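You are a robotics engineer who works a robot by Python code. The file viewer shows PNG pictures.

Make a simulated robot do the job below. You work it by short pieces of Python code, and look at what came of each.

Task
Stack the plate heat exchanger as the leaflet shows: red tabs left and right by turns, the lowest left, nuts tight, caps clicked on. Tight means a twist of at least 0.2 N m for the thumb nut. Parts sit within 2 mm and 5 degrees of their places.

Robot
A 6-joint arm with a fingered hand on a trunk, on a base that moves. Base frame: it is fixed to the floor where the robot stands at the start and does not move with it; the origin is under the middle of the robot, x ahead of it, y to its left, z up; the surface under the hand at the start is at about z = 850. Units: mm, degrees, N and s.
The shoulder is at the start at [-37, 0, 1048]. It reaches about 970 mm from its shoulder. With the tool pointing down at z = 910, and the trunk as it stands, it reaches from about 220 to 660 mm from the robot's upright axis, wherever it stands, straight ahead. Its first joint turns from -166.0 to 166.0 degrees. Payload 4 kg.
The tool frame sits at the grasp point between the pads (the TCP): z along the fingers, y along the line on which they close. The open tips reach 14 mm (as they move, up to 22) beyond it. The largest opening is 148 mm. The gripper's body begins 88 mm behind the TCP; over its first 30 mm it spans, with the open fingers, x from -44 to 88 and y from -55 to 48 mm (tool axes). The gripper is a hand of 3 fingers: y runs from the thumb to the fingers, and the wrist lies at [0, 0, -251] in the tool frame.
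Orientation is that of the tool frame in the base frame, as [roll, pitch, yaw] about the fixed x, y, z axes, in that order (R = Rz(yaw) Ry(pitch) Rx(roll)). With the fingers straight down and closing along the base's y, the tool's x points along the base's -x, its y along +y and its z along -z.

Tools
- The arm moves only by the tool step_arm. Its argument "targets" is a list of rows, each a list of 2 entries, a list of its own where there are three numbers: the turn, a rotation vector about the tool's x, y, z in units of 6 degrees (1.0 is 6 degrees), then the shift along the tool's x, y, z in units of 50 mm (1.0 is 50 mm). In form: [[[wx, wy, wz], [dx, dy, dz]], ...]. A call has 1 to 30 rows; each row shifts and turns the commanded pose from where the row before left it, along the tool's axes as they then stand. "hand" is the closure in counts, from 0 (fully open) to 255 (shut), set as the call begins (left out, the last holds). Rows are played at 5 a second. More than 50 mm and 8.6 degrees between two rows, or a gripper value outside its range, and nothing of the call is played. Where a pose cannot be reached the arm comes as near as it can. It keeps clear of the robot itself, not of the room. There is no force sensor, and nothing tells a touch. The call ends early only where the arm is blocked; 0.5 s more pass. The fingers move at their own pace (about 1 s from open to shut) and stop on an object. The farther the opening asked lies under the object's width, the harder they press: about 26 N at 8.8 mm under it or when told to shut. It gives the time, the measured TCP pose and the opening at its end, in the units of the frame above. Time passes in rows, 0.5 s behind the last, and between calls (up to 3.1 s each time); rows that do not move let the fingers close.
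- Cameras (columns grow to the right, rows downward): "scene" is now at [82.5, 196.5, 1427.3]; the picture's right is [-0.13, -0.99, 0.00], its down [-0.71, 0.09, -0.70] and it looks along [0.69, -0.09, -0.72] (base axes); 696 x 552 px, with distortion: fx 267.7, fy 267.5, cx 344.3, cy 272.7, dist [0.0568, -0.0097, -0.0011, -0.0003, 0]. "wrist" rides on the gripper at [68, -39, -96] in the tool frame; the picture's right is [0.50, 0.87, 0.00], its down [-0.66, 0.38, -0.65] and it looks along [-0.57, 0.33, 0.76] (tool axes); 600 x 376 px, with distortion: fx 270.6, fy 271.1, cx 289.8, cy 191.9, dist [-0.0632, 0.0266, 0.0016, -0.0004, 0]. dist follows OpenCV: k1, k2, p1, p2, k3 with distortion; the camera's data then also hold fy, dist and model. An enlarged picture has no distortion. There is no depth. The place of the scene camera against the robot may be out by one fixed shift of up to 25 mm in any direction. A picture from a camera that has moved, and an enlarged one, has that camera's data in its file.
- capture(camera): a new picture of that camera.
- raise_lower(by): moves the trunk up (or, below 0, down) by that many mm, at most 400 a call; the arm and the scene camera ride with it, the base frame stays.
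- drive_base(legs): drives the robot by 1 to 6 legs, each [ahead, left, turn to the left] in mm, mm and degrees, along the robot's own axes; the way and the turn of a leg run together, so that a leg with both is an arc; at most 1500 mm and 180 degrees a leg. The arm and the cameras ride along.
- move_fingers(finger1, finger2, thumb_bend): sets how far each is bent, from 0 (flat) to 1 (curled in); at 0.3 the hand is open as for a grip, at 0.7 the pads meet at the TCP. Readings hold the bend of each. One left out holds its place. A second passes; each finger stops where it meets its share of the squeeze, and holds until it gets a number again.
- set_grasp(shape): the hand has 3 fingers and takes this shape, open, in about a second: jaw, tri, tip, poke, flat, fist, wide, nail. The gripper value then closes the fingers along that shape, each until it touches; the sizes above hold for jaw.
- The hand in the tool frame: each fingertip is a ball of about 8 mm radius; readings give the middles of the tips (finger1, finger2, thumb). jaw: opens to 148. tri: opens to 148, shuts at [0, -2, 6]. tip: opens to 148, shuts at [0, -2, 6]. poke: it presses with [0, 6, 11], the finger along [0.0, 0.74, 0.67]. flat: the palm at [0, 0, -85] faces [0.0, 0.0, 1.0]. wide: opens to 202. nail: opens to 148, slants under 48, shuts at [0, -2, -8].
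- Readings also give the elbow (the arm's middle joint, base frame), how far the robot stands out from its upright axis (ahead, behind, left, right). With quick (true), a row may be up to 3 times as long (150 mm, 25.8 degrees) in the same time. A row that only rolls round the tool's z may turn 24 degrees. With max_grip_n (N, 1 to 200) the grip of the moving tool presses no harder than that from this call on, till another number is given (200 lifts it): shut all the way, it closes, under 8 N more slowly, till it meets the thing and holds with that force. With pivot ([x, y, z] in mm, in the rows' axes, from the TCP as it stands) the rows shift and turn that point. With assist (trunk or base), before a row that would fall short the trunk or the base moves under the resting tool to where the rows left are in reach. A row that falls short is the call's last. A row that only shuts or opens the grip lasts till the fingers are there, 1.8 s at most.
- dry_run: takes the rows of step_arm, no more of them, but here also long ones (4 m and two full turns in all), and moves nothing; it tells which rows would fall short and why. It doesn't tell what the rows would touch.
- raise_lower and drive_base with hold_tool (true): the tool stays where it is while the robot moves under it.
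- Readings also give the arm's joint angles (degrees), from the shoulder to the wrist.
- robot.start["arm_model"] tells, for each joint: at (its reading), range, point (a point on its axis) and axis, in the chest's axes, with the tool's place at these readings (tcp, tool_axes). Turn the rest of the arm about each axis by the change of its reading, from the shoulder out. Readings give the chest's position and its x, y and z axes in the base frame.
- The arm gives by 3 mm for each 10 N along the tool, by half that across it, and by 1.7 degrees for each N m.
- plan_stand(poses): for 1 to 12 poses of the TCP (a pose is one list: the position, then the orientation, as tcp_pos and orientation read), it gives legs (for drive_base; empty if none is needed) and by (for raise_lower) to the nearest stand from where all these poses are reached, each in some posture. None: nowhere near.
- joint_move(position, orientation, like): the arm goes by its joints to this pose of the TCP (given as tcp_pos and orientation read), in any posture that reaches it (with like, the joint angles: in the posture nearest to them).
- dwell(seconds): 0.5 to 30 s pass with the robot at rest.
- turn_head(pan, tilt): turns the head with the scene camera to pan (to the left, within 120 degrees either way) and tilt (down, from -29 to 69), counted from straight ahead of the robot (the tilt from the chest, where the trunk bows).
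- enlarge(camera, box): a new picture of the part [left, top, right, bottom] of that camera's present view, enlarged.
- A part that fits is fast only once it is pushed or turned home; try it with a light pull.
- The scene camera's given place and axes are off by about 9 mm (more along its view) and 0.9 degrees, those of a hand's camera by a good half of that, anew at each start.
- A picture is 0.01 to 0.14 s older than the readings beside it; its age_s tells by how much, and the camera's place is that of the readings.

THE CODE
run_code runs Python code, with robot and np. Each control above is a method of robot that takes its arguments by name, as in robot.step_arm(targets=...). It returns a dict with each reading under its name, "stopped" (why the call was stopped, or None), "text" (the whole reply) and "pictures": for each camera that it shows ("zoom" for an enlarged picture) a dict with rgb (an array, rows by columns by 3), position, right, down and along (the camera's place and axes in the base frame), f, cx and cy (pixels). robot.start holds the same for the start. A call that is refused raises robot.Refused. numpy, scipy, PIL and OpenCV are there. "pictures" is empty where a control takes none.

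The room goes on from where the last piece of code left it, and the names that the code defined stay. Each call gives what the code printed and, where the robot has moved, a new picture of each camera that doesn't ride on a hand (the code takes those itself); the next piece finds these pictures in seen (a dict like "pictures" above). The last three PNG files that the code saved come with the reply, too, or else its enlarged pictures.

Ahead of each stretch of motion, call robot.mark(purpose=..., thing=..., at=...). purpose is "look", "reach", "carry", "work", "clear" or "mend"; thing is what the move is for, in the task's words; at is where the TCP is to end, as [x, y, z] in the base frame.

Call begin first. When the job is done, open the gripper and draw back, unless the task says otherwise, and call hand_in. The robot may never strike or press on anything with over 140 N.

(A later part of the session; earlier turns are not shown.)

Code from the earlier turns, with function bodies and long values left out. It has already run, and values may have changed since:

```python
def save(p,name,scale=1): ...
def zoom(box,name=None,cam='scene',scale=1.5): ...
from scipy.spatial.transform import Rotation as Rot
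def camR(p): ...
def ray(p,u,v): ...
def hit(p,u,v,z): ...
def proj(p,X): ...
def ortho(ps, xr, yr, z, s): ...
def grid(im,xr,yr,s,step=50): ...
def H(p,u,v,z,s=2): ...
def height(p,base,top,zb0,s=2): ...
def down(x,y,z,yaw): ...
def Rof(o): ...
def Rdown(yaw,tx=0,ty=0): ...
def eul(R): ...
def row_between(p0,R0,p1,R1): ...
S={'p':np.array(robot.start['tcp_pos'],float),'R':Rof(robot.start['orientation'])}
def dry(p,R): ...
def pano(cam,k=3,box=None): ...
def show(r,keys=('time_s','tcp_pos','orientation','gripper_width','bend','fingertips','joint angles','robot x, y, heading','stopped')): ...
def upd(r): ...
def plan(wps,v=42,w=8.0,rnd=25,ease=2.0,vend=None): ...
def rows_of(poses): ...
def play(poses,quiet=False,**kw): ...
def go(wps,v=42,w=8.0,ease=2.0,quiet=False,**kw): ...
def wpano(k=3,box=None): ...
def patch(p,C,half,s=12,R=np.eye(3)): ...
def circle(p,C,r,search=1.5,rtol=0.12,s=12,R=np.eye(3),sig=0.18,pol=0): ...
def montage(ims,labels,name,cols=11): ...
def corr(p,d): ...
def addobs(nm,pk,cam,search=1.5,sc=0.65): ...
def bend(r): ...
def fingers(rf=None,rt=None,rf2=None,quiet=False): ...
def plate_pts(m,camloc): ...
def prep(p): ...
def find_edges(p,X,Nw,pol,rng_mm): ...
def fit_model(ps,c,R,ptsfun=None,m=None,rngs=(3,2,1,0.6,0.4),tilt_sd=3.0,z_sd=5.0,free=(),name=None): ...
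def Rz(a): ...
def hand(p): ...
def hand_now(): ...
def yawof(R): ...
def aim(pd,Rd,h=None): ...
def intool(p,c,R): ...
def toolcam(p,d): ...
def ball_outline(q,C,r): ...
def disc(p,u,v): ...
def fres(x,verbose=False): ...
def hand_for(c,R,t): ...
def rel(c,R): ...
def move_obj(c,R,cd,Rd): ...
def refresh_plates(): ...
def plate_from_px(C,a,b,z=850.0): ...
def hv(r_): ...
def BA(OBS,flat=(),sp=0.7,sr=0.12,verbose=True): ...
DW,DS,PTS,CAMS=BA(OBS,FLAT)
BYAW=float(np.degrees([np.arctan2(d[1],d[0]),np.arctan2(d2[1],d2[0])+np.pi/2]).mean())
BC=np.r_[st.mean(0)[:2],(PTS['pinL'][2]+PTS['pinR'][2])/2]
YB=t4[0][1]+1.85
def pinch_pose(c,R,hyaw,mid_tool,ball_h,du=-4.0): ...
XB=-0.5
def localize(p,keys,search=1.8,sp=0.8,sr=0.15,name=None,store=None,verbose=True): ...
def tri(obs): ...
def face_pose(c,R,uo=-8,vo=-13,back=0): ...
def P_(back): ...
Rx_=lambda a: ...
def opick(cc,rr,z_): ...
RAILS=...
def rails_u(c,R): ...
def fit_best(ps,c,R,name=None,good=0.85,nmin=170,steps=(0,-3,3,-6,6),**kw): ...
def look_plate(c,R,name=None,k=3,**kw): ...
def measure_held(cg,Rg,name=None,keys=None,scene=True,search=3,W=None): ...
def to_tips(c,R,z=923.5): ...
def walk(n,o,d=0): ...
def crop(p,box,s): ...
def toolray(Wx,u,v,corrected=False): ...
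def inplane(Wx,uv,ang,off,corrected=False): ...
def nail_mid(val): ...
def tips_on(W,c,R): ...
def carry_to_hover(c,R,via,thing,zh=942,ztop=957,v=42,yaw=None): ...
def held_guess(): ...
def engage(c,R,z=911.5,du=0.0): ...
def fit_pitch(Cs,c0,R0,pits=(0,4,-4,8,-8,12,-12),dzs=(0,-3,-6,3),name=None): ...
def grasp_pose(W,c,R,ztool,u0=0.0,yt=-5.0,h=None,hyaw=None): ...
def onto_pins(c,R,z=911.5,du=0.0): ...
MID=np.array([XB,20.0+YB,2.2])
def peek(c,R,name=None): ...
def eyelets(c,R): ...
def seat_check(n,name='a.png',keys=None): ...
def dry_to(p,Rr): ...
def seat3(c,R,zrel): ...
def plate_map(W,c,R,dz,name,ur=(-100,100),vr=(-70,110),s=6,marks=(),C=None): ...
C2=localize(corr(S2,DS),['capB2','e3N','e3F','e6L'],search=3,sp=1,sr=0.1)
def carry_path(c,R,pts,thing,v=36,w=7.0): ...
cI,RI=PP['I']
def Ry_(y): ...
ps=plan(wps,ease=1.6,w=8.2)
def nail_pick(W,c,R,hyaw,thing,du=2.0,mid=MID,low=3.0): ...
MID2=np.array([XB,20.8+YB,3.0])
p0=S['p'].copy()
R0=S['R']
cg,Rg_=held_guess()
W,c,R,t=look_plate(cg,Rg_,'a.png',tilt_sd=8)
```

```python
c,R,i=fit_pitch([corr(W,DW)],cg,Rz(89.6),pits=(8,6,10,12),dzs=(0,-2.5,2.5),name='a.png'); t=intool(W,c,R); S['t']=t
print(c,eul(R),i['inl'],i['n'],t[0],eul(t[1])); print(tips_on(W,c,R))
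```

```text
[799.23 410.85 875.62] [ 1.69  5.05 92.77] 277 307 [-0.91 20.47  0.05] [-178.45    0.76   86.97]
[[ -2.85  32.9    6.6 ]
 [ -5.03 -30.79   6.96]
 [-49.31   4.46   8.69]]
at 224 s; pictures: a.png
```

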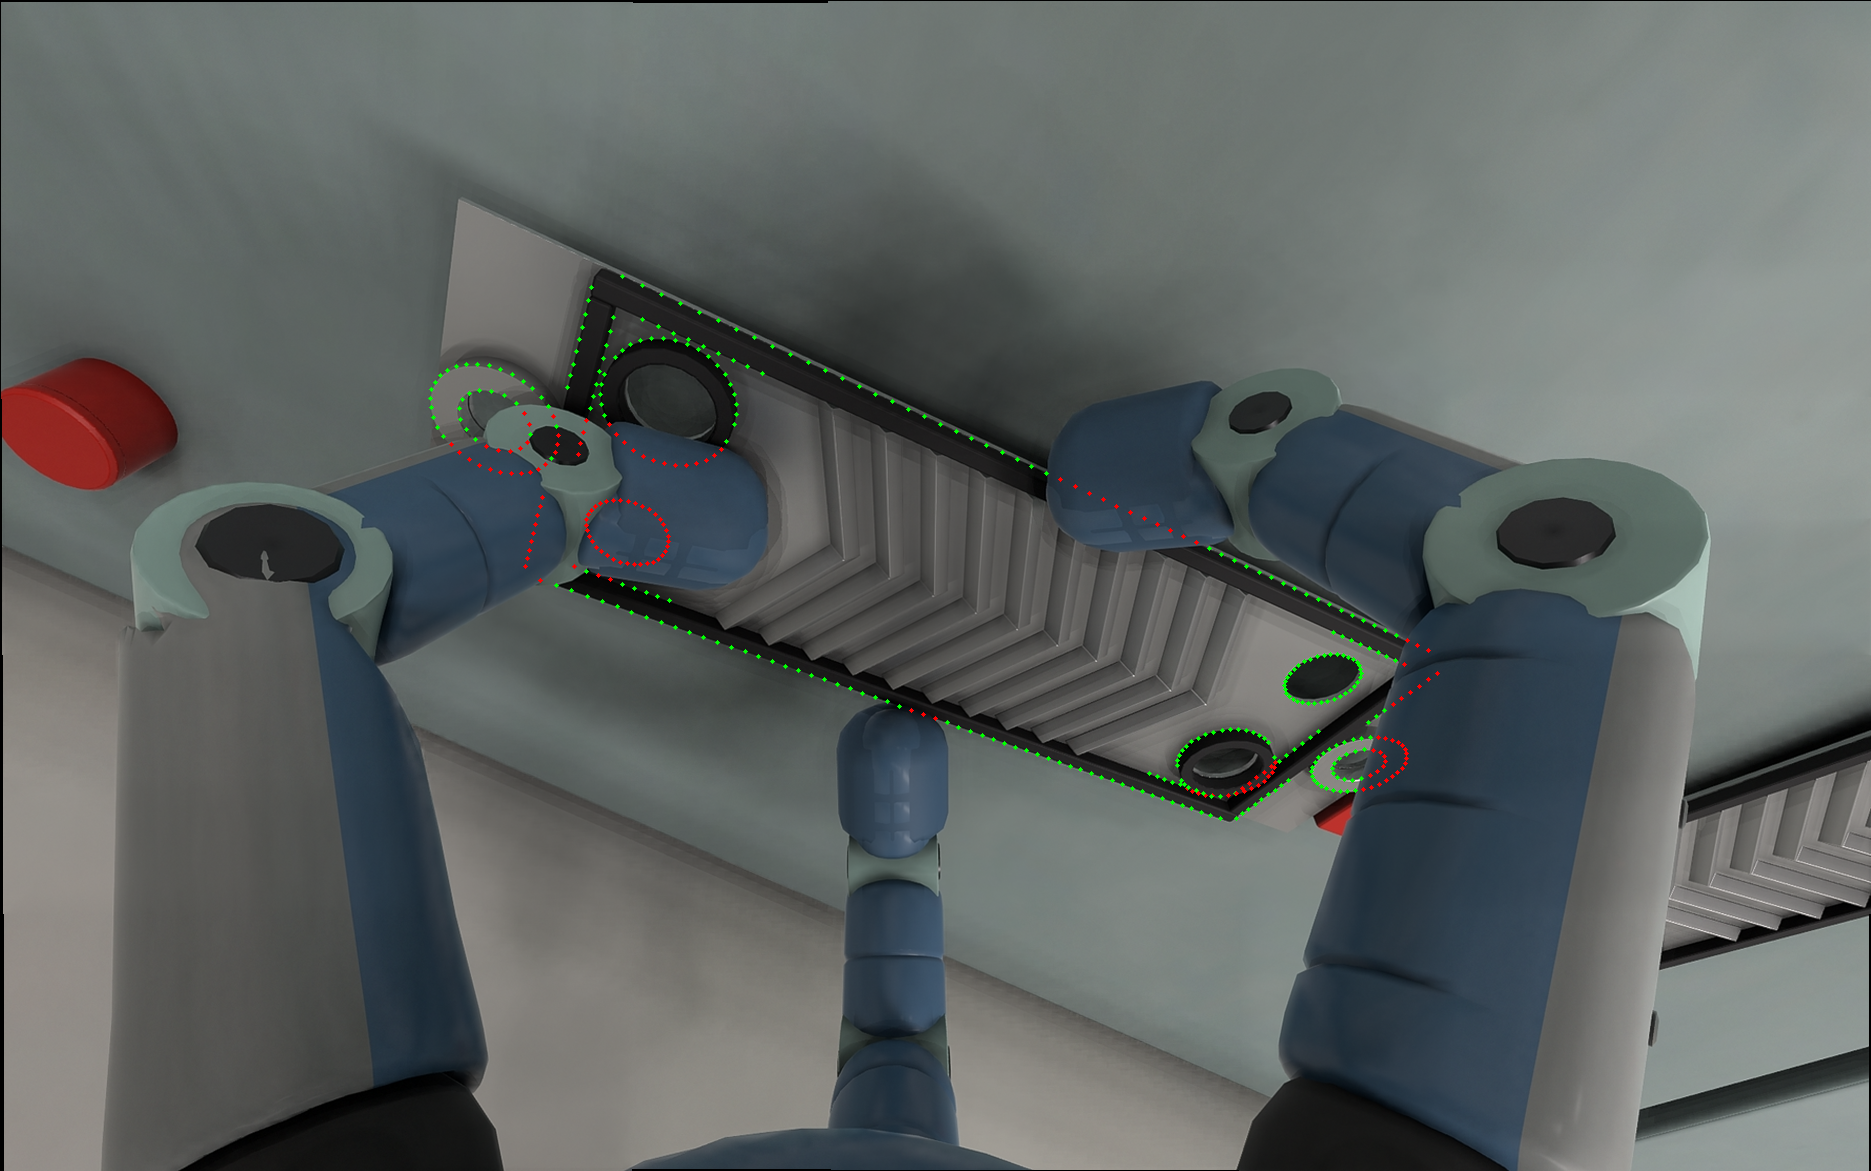

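```python
PTS.pop('e6L',None)
LOCK2=['stNR','stFR','stFL','stNL','capR1','nut1','nzLF','capB2','capB1']
r=carry_path(c,R,[([740,365,905],91,30),([570,225,955],88,42),([432,130,957],BYAW,42),([BC[0],BC[1],942],BYAW,20)],'ninth plate')
def measure_held2(keys,name='a.png',scene=True):
    Wq=wpano(3); cg,Rg=held_guess(); best=None
    for dy in(0,2,-2,4,-4):
        c1,R1,i=fit_pitch([corr(Wq,DW)],cg,Rg@Rz(dy),pits=(0,3,-3),dzs=(0,-2.5))
        if best is None or i['inl']>best[2]['inl']: best=(c1,R1,i)
        if i['inl']>230 and i['inl']>0.85*i['n']: break
    c,R=measure_held(best[0],best[1],name=name,keys=keys,W=Wq,scene=scene); print(tips_on(Wq,best[0],best[1])); return c,R
c,R=measure_held2(LOCK2); print(S['ok'])
```

```text
16 rows
time_s: 227.6 | tcp_pos: [402.2, 96.4, 940.1] | orientation: [-179.2, 1.2, 173.8] | gripper_width: 51.3 | bend: [0.57, 0.58, 0.5] | fingertips: [[33.3, 16.7, -4.9], [-30.0, 17.7, -6.2], [0.7, -29.1, -8.1]] | joint angles: [44.0, -0.6, 0.0, 129.3, 10.7, 42.8, -135.1] | robot x, y, heading: [170.1, 329.8, -0.1] | stopped: None
   err [-0.07  0.32 -1.91] [-0.09  0.12 -0.12]
  loc [-1.77 -0.16 -0.19  0.02  0.04  0.06] {'stNR': 0.4, 'stFR': 0.6, 'stFL': 0.5, 'nut1': 0.3, 'capB2': 0.3, 'capB1': 0.4}
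  wrist: along 0.23 across 3.48 over pins 21.75 angles [-2.09 -0.37 -1.73] 263 306 in tool [ 0.86 21.76  0.79] [179.01   1.18  88.62]
  scene: along -0.48 across 4.11 over pins 21.75 angles [-2.09 -0.36 -1.39] 58 91
[[ -4.16  32.45   6.33]
 [ -4.65 -30.87   6.55]
 [-50.65   0.9    9.95]]
False
at 230 s; pictures: scene, a.png
```

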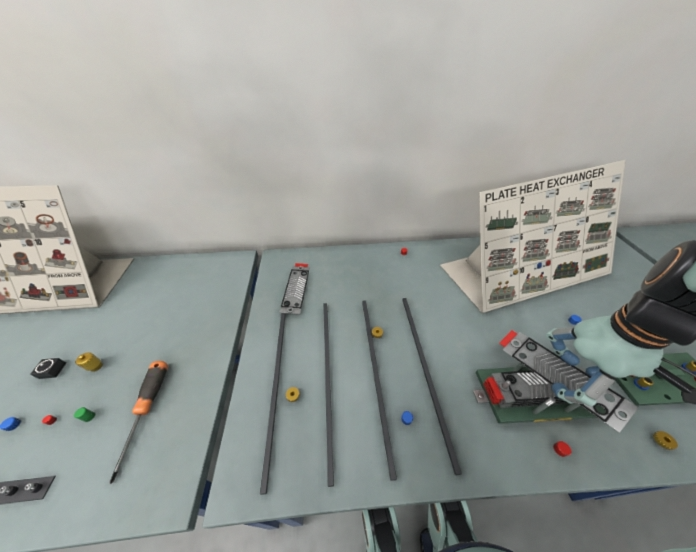

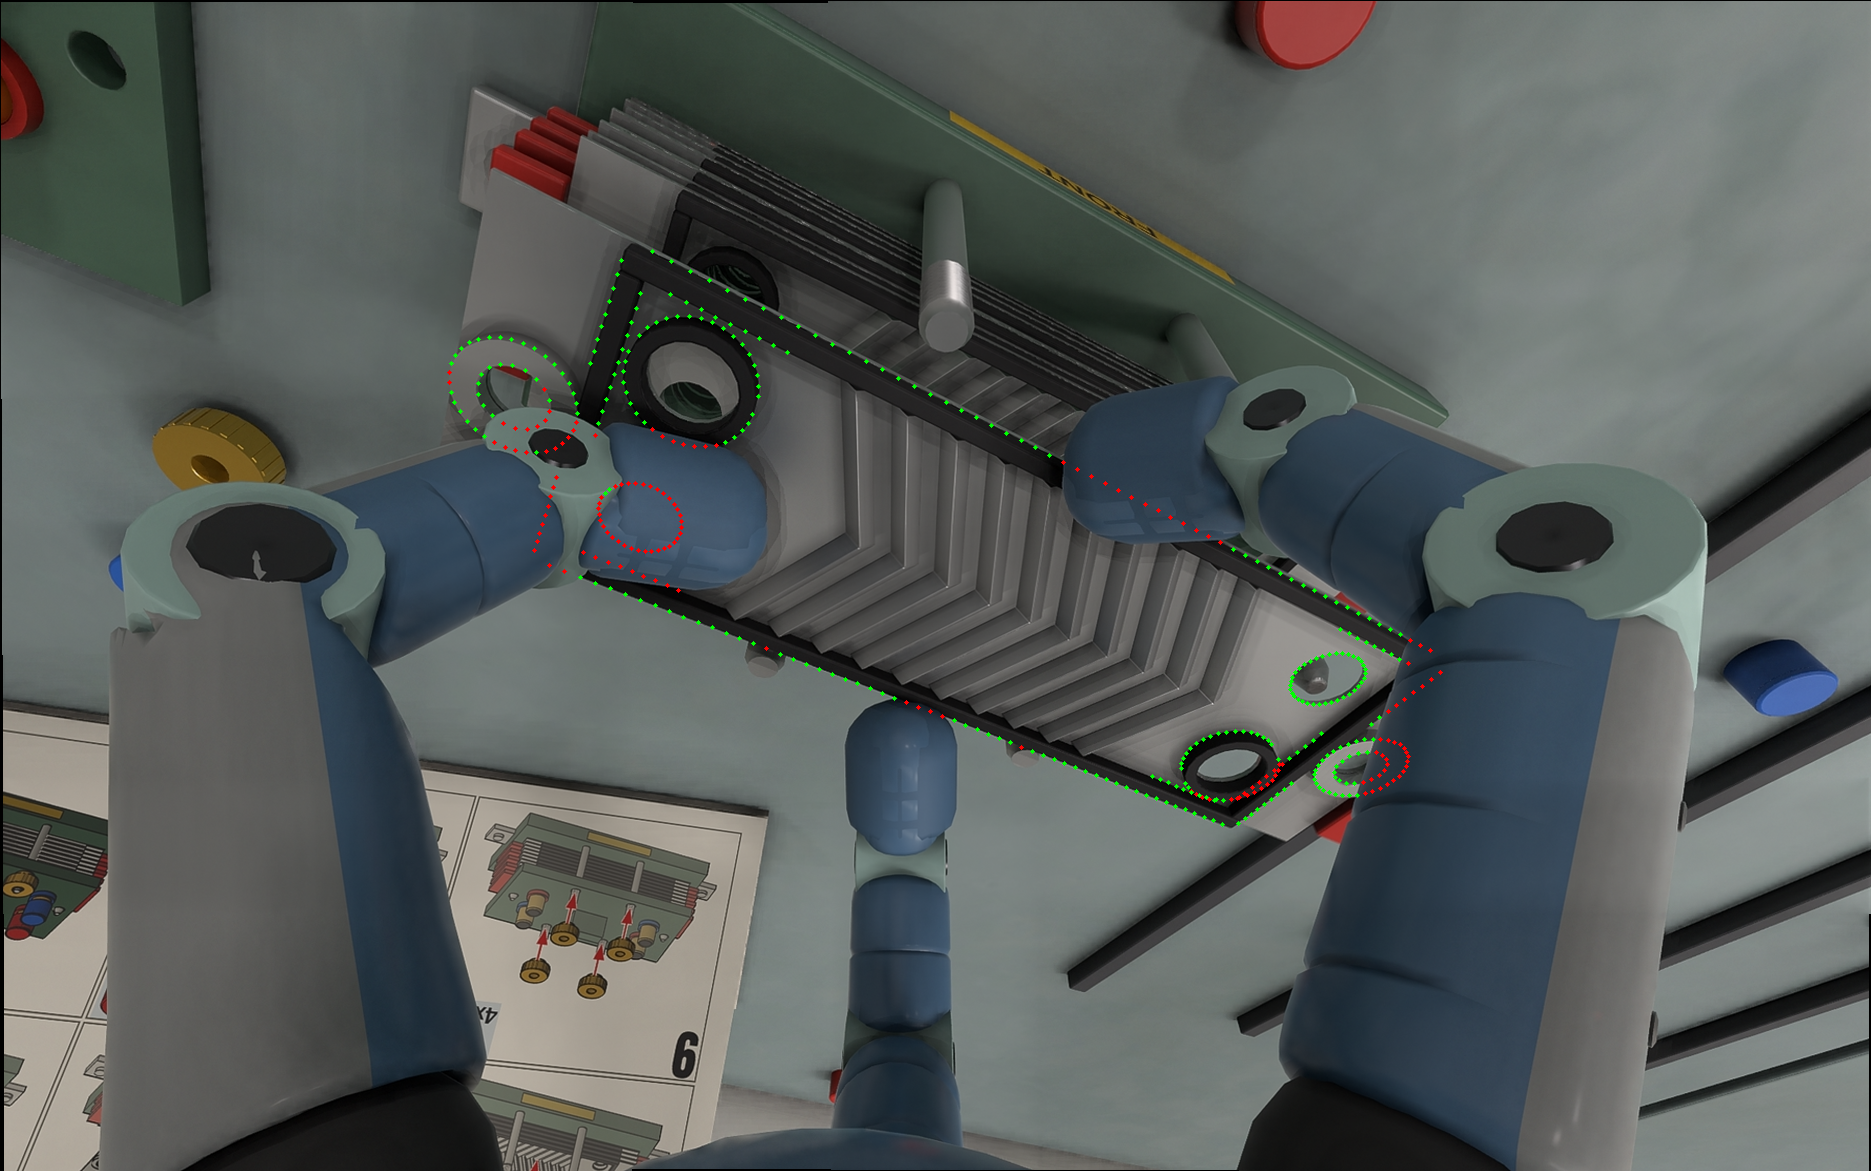

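```python
Wq=wpano(3); save(Wq,'a.png')
zb=zoom([470,300,650,443],'b.png',scale=2)
```

```text
at 230 s; pictures: a.png, b.png
```

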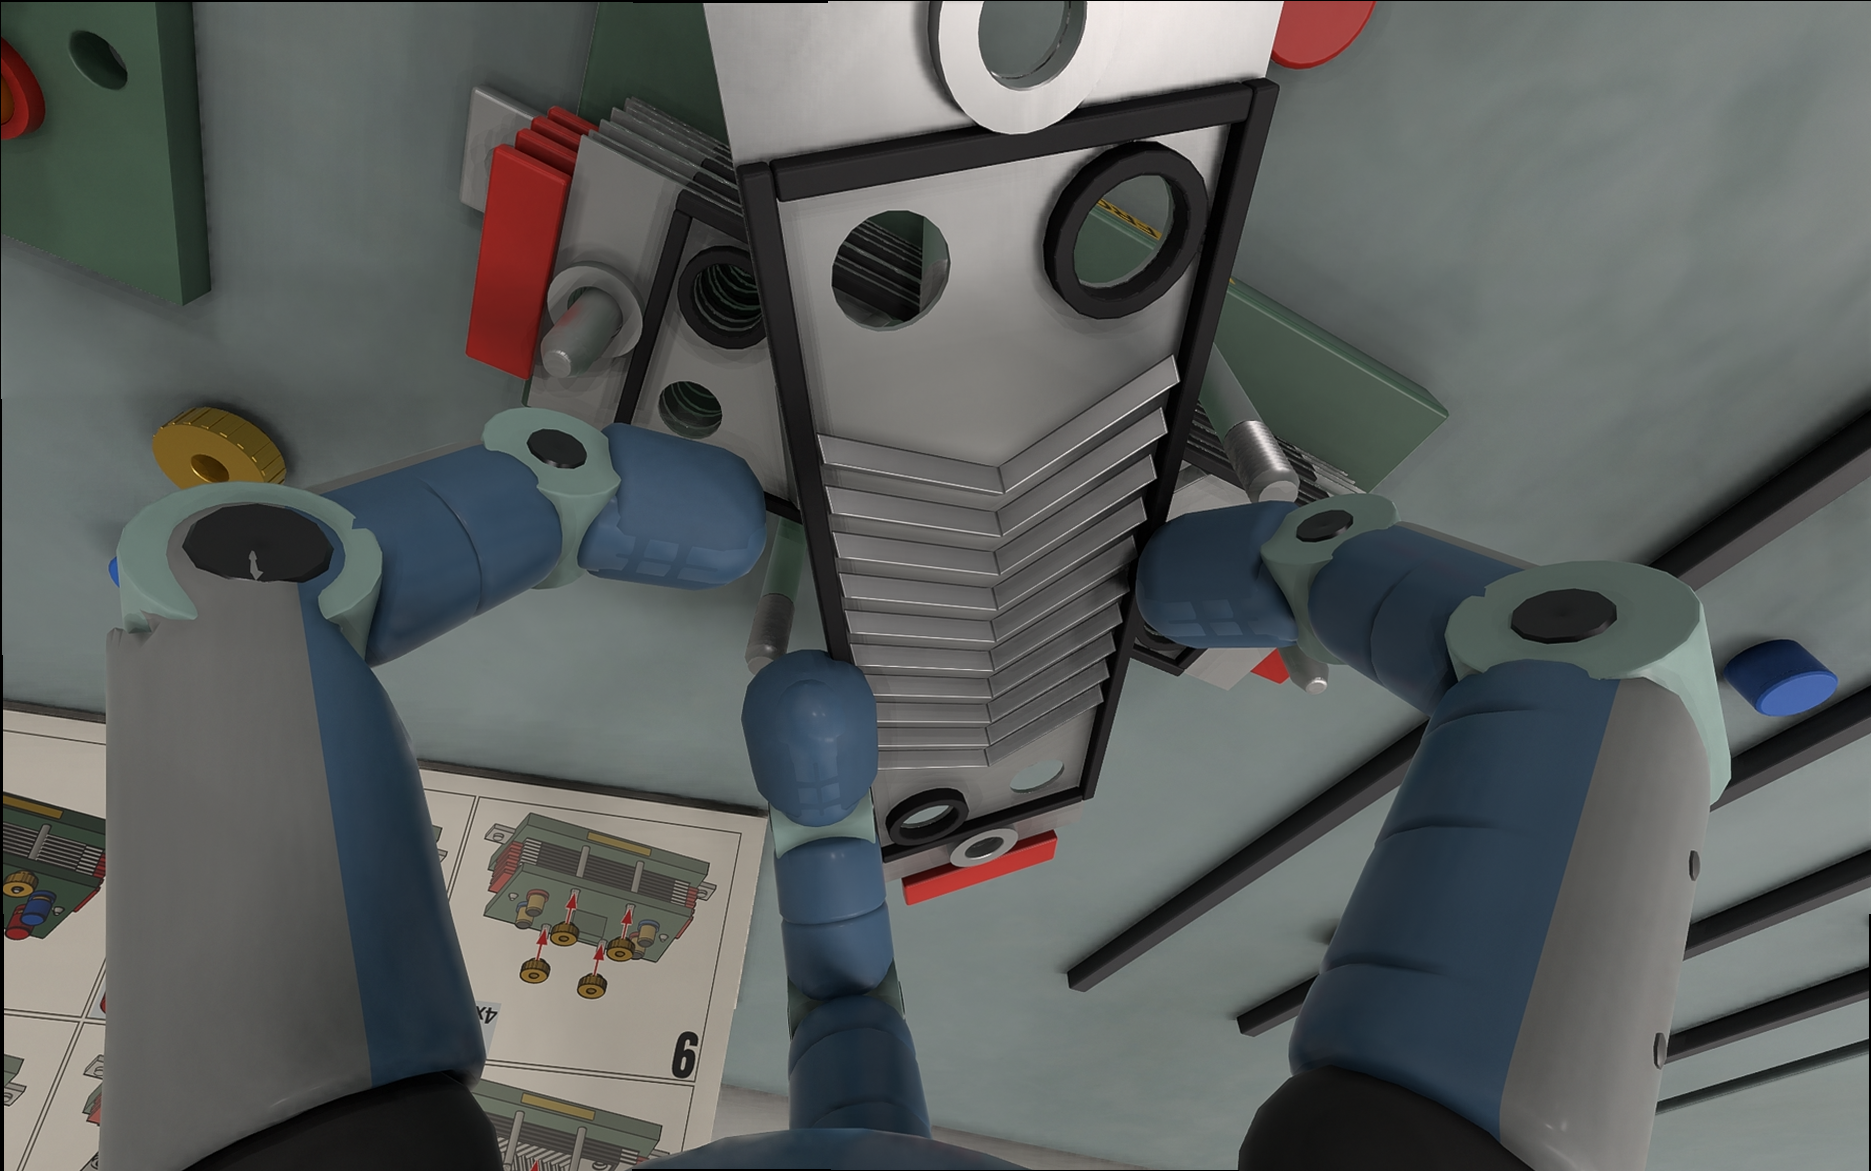

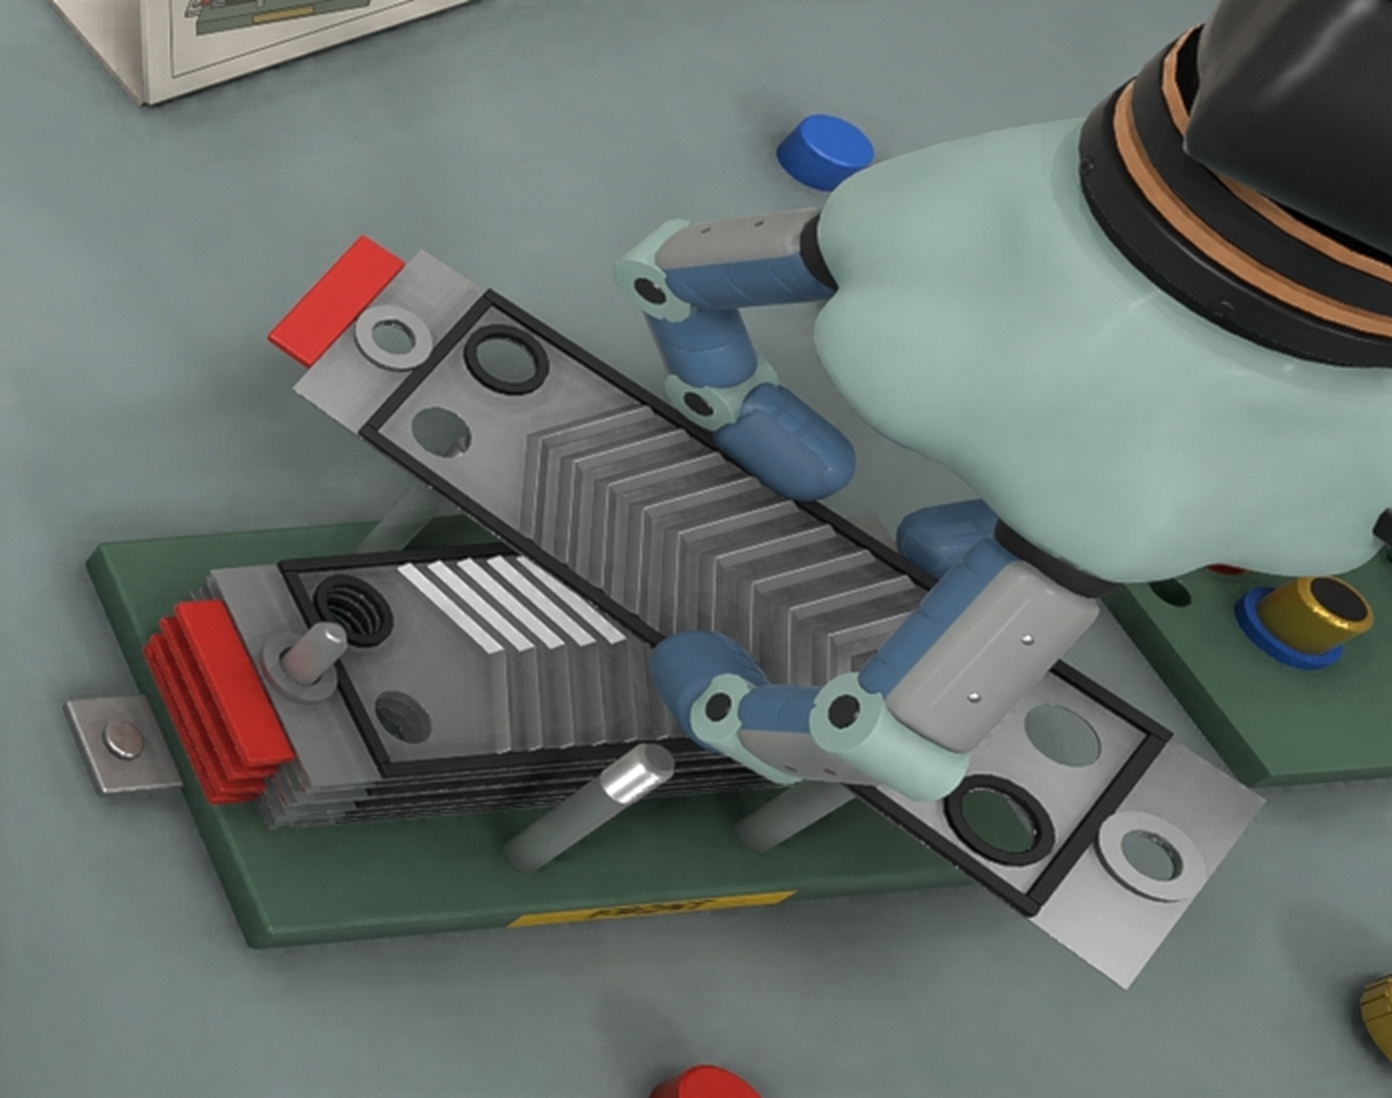

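```python
rr=robot.capture(camera='wrist'); print(rr['text'])
if 'fingertips' in rr: upd(rr)
Cs=localize(corr(zb,DS),['lugL','capB1','pinL'],search=2,sp=1,sr=0.1)
Cw=localize(corr(Wq,DW),['pinL','pinR','capB2','nut1','stNL'],search=3,sp=1.5,sr=0.2)
eA,e1=tri([(Cs,(393/2,337/2)),(Cw,(984,847))]); eB,e2=tri([(Cs,(1152/2,855/2)),(Cw,(1030,33))]); print(eA,e1,eB,e2,np.linalg.norm(eA-eB))
d=(eA-eB)/np.linalg.norm(eA-eB); y_=np.cross([0,0,1],d); y_/=np.linalg.norm(y_); R0=np.c_[d,y_,np.cross(d,y_)]
best=None
for roll in(0,5,-5,10,-10,15,-15):
    c1,R1,i=fit_model([Cw,Cs],(eA+eB)/2,R0@Rot.from_rotvec([roll,0,0],degrees=True).as_matrix(),tilt_sd=15)
    if best is None or i['inl']>best[2]['inl']: best=(c1,R1,i)
c,R,i=fit_model([Cw,Cs],best[0],best[1],tilt_sd=15,name='a.png'); print(c,eul(R),i['inl'],i['n'])
hp,hR=hand(corr(Cw,-DW)); print('tips',(hp+S['tips']@hR.T-c)@R); print('tool tips',S['tips'])
for k in('stFL','stFR','stNL','stNR'): print(k,(PTS[k]-c)@R)
```

```text
taken
  loc [-0.23  0.39 -0.29  0.02  0.03  0.03] {'lugL': 0.7, 'capB1': 0.2, 'pinL': 0.8}
  loc [-1.57 -0.53 -0.07 -0.   -0.03  0.08] {'pinL': 0.2, 'pinR': 1.2, 'capB2': 0.7, 'nut1': 0.7, 'stNL': 1.0}
[477.28 149.71 932.25] [np.float64(0.4795709721212374), np.float64(1.0657727599344589)] [332.08  79.78 954.31] [np.float64(1.3002613577672884), np.float64(5.6122730938420435)] 162.66733027696498
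[403.28 113.96 944.17] [-18.24   7.38  25.54] 403 604
tips [[-27.97  15.82   1.24]
 [ 25.47 -18.12   0.05]
 [-25.19 -38.92 -11.67]]
tool tips [[ 33.3  16.7  -4.9]
 [-30.   17.7  -6.2]
 [  0.7 -29.1  -8.1]]
stFL [54.02 10.38 -4.75]
stFR [ 25.42 -38.37 -24.73]
stNL [-11.91  47.78  -1.41]
stNR [-40.53  -0.94 -21.38]
at 230 s; pictures: a.png
```

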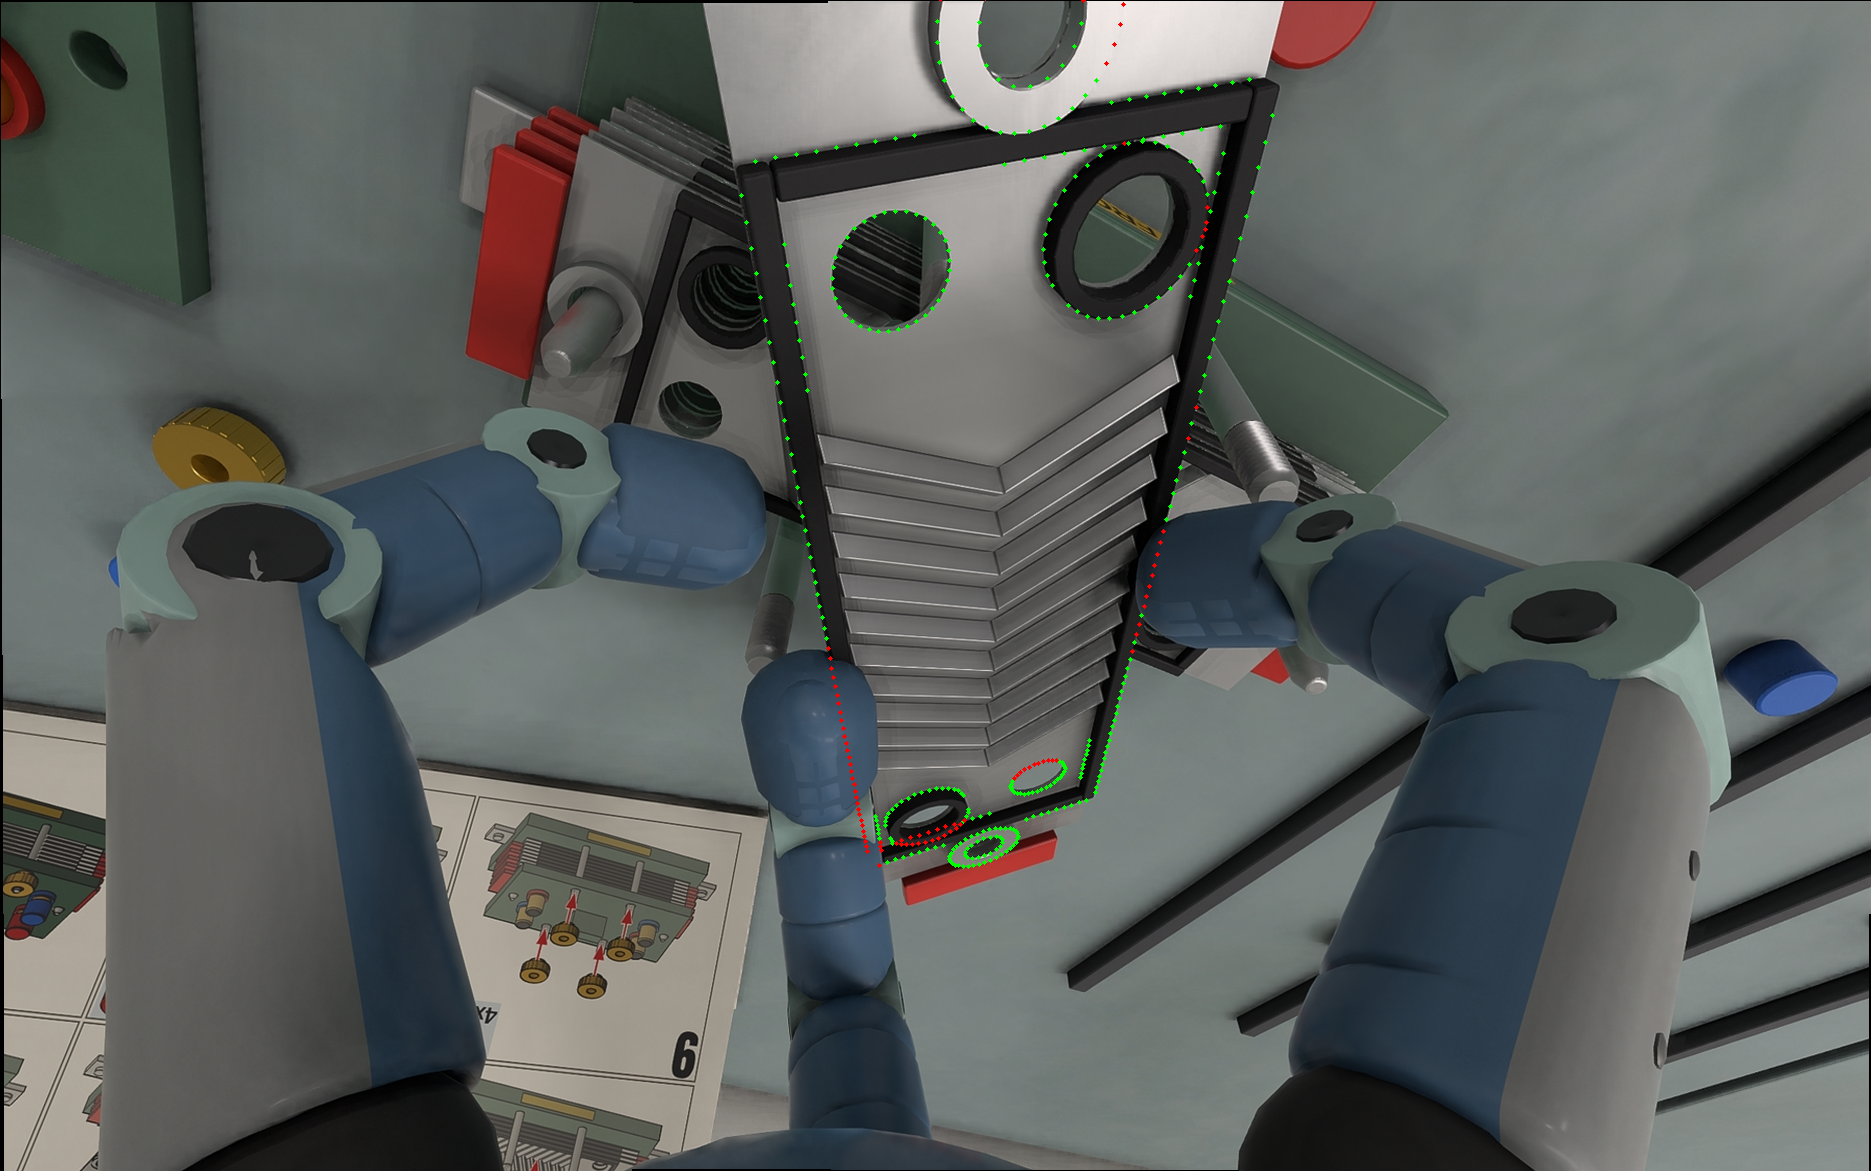

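```python
for nm,a,b in[('f1',(1200,578),(697,682)),('f2',(808,722),(810,458)),('thumb',(700,522),(935,545))]:
    X,e=tri([(Cw,a),(Cs,(b[0]/2,b[1]/2))]); print(nm,X.round(1),np.round(e,1),'plate',((X-c)@R).round(1),'tool',(hR.T@(X-hp)).round(1))
t=(hR.T@(c-hp),hR.T@R); print(t[0],eul(t[1]))
for a,b in RAILS[2:]: print([ (a+(b-a)*(x-a[0])/(b[0]-a[0]))[:2].round(1) for x in(440,490,540)])
for roll in(0,-8):
    pc,Rc=move_obj(c,R,np.array([490,343,866.]),Rz(87)@Rot.from_rotvec([roll,0,0],degrees=True).as_matrix()); print(pc,eul(Rc),Rc[:,2])
```

```text
f1 [382.4 138.7 941.8] [4.1 1.5] plate [-7.8 30.8  6.6] tool [24.7 40.9 -2.8]
f2 [421.8  90.4 957.8] [2.2 0.7] plate [  4.7 -32.3   4.5] tool [-20.1  -3.  -17.3]
thumb [402.3  65.4 944.8] [1.3 0.4] plate [-21.7 -40.5 -15.7] tool [ -3.3 -29.8  -4.3]
[ 1.19 18.56 -4.44] [163.05  -7.93 147.88]
[array([440. , 427.9]), array([490. , 425.2]), array([540. , 422.5])]
[array([440. , 318.5]), array([490. , 315.8]), array([540. , 313.1])]
[503.44 334.01 858.01] [ 161.58   -2.28 -125.88] [-0.28  0.15 -0.95]
[504.41 333.96 860.02] [ 168.3     2.07 -125.9 ] [-0.14  0.15 -0.98]
at 230 s; pictures: none, as the robot has not moved
```

```python
robot.mark(purpose='mend',thing='ninth plate',at=[500,335,867])
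def posed(q,dyaw): return move_obj(c,R,np.array(q,float),Rz(dyaw)@R)
dy=87-yawof(R)
wps=[posed([405,118,960],2)+(12,),posed([440,215,957],28)+(36,),posed([484,330,905],dy-3)+(36,),posed([490,343,884],dy)+(22,),posed([490,343,871],dy)+(8,)]
ps=plan(wps,w=8.0,ease=1.5); dd=robot.dry_run(targets=rows_of(ps))['text']; print(len(ps),dd); assert 'every row' in dd
r=play(ps)
Wq=wpano(3); save(Wq,'a.png'); zb=zoom([340,330,470,433],'b.png',scale=2)
```

```text
13 every row is in reach
fingertips at the last pose, as now bent (base frame): [[460.0, 335.0, 874.0], [517.0, 340.0, 892.0], [529.0, 317.0, 877.0]]
time_s: 233.0 | tcp_pos: [505.7, 333.8, 868.3] | orientation: [-178.9, 1.4, -124.8] | gripper_width: 42.4 | bend: [0.62, 0.63, 0.51] | fingertips: [[25.9, 13.9, -8.1], [-25.1, 15.4, -7.6], [0.7, -29.1, -8.1]] | joint angles: [-0.6, 7.6, 0.0, 130.2, 0.7, 30.2, -145.4] | robot x, y, heading: [170.1, 329.8, -0.1] | stopped: None
   err [ 0.48  0.23 -0.55] [ 0.21 -0.08 -0.06]
at 233 s; pictures: scene, a.png, b.png
```

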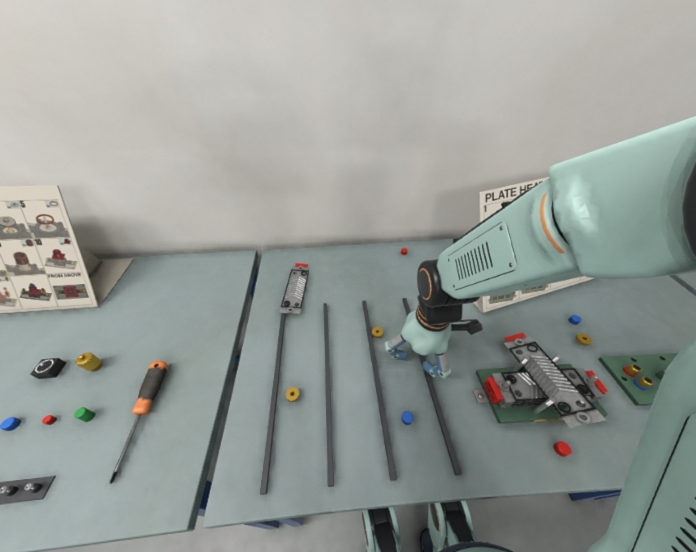

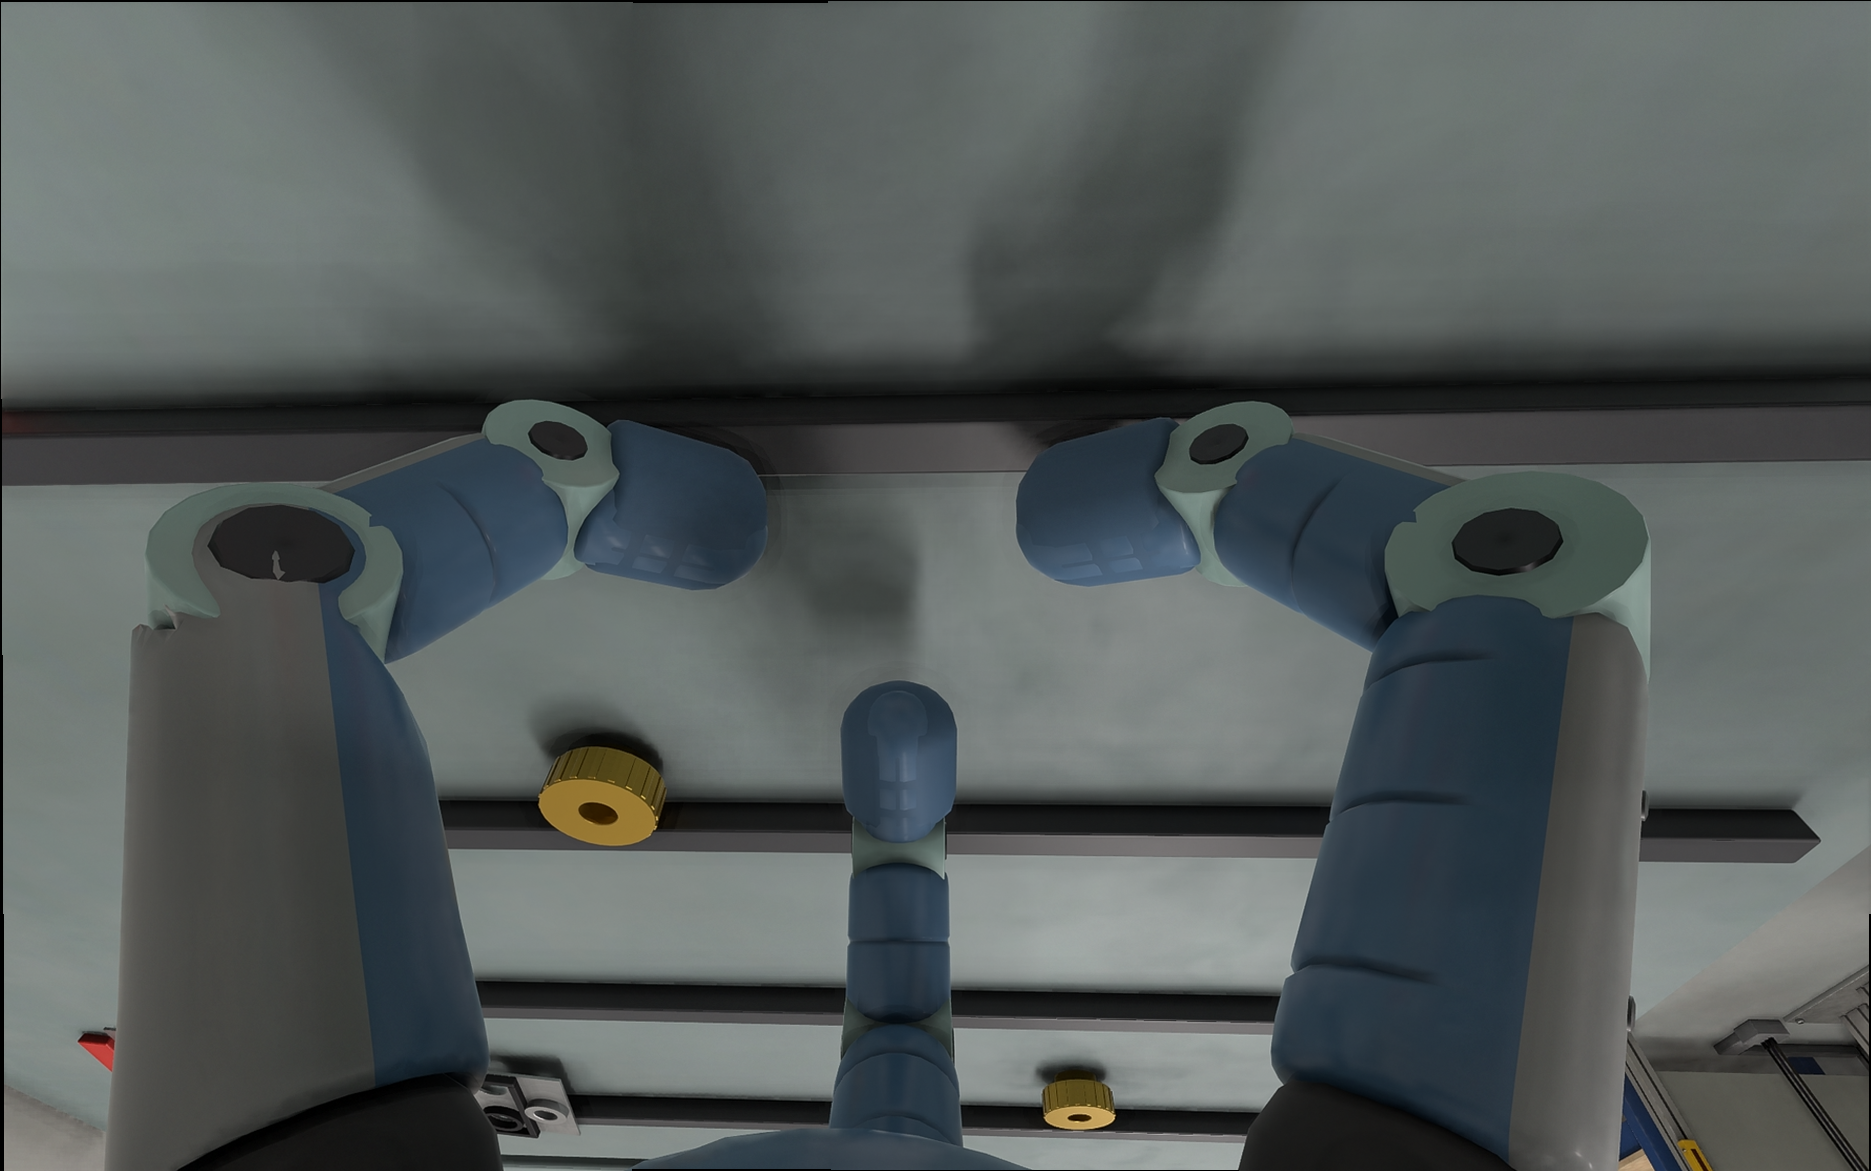

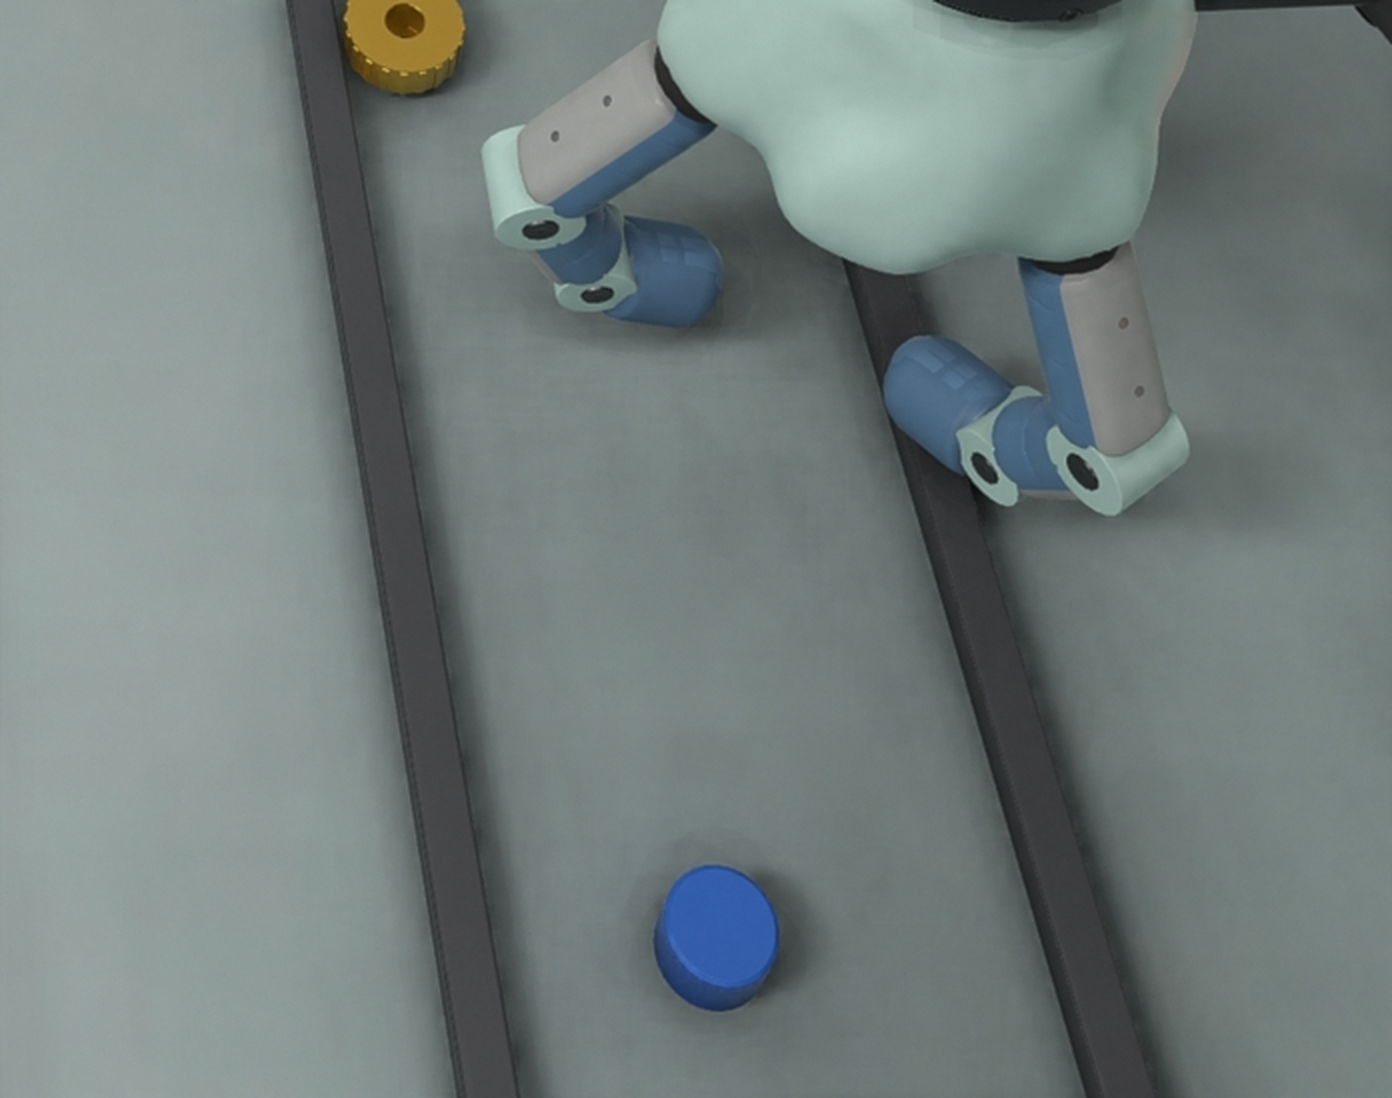

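```python
zb=zoom([480,320,620,431],'b.png',scale=2)
Sq=pano('scene',6,[460,300,660,470]); Cs=localize(corr(Sq,DS),['lugL','capB1','pinL','pinR','capR1','nut1','nzLF'],search=2,sp=1,sr=0.1); save(Sq,'a.png')
```

```text
loc [-0.49  0.01 -0.6  -0.    0.02  0.03] {'lugL': 1.1, 'capB1': 0.1, 'pinL': 1.2, 'pinR': 0.5, 'capR1': 0.8, 'nut1': 0.3, 'nzLF': 0.4}
at 233 s; pictures: b.png, a.png
```

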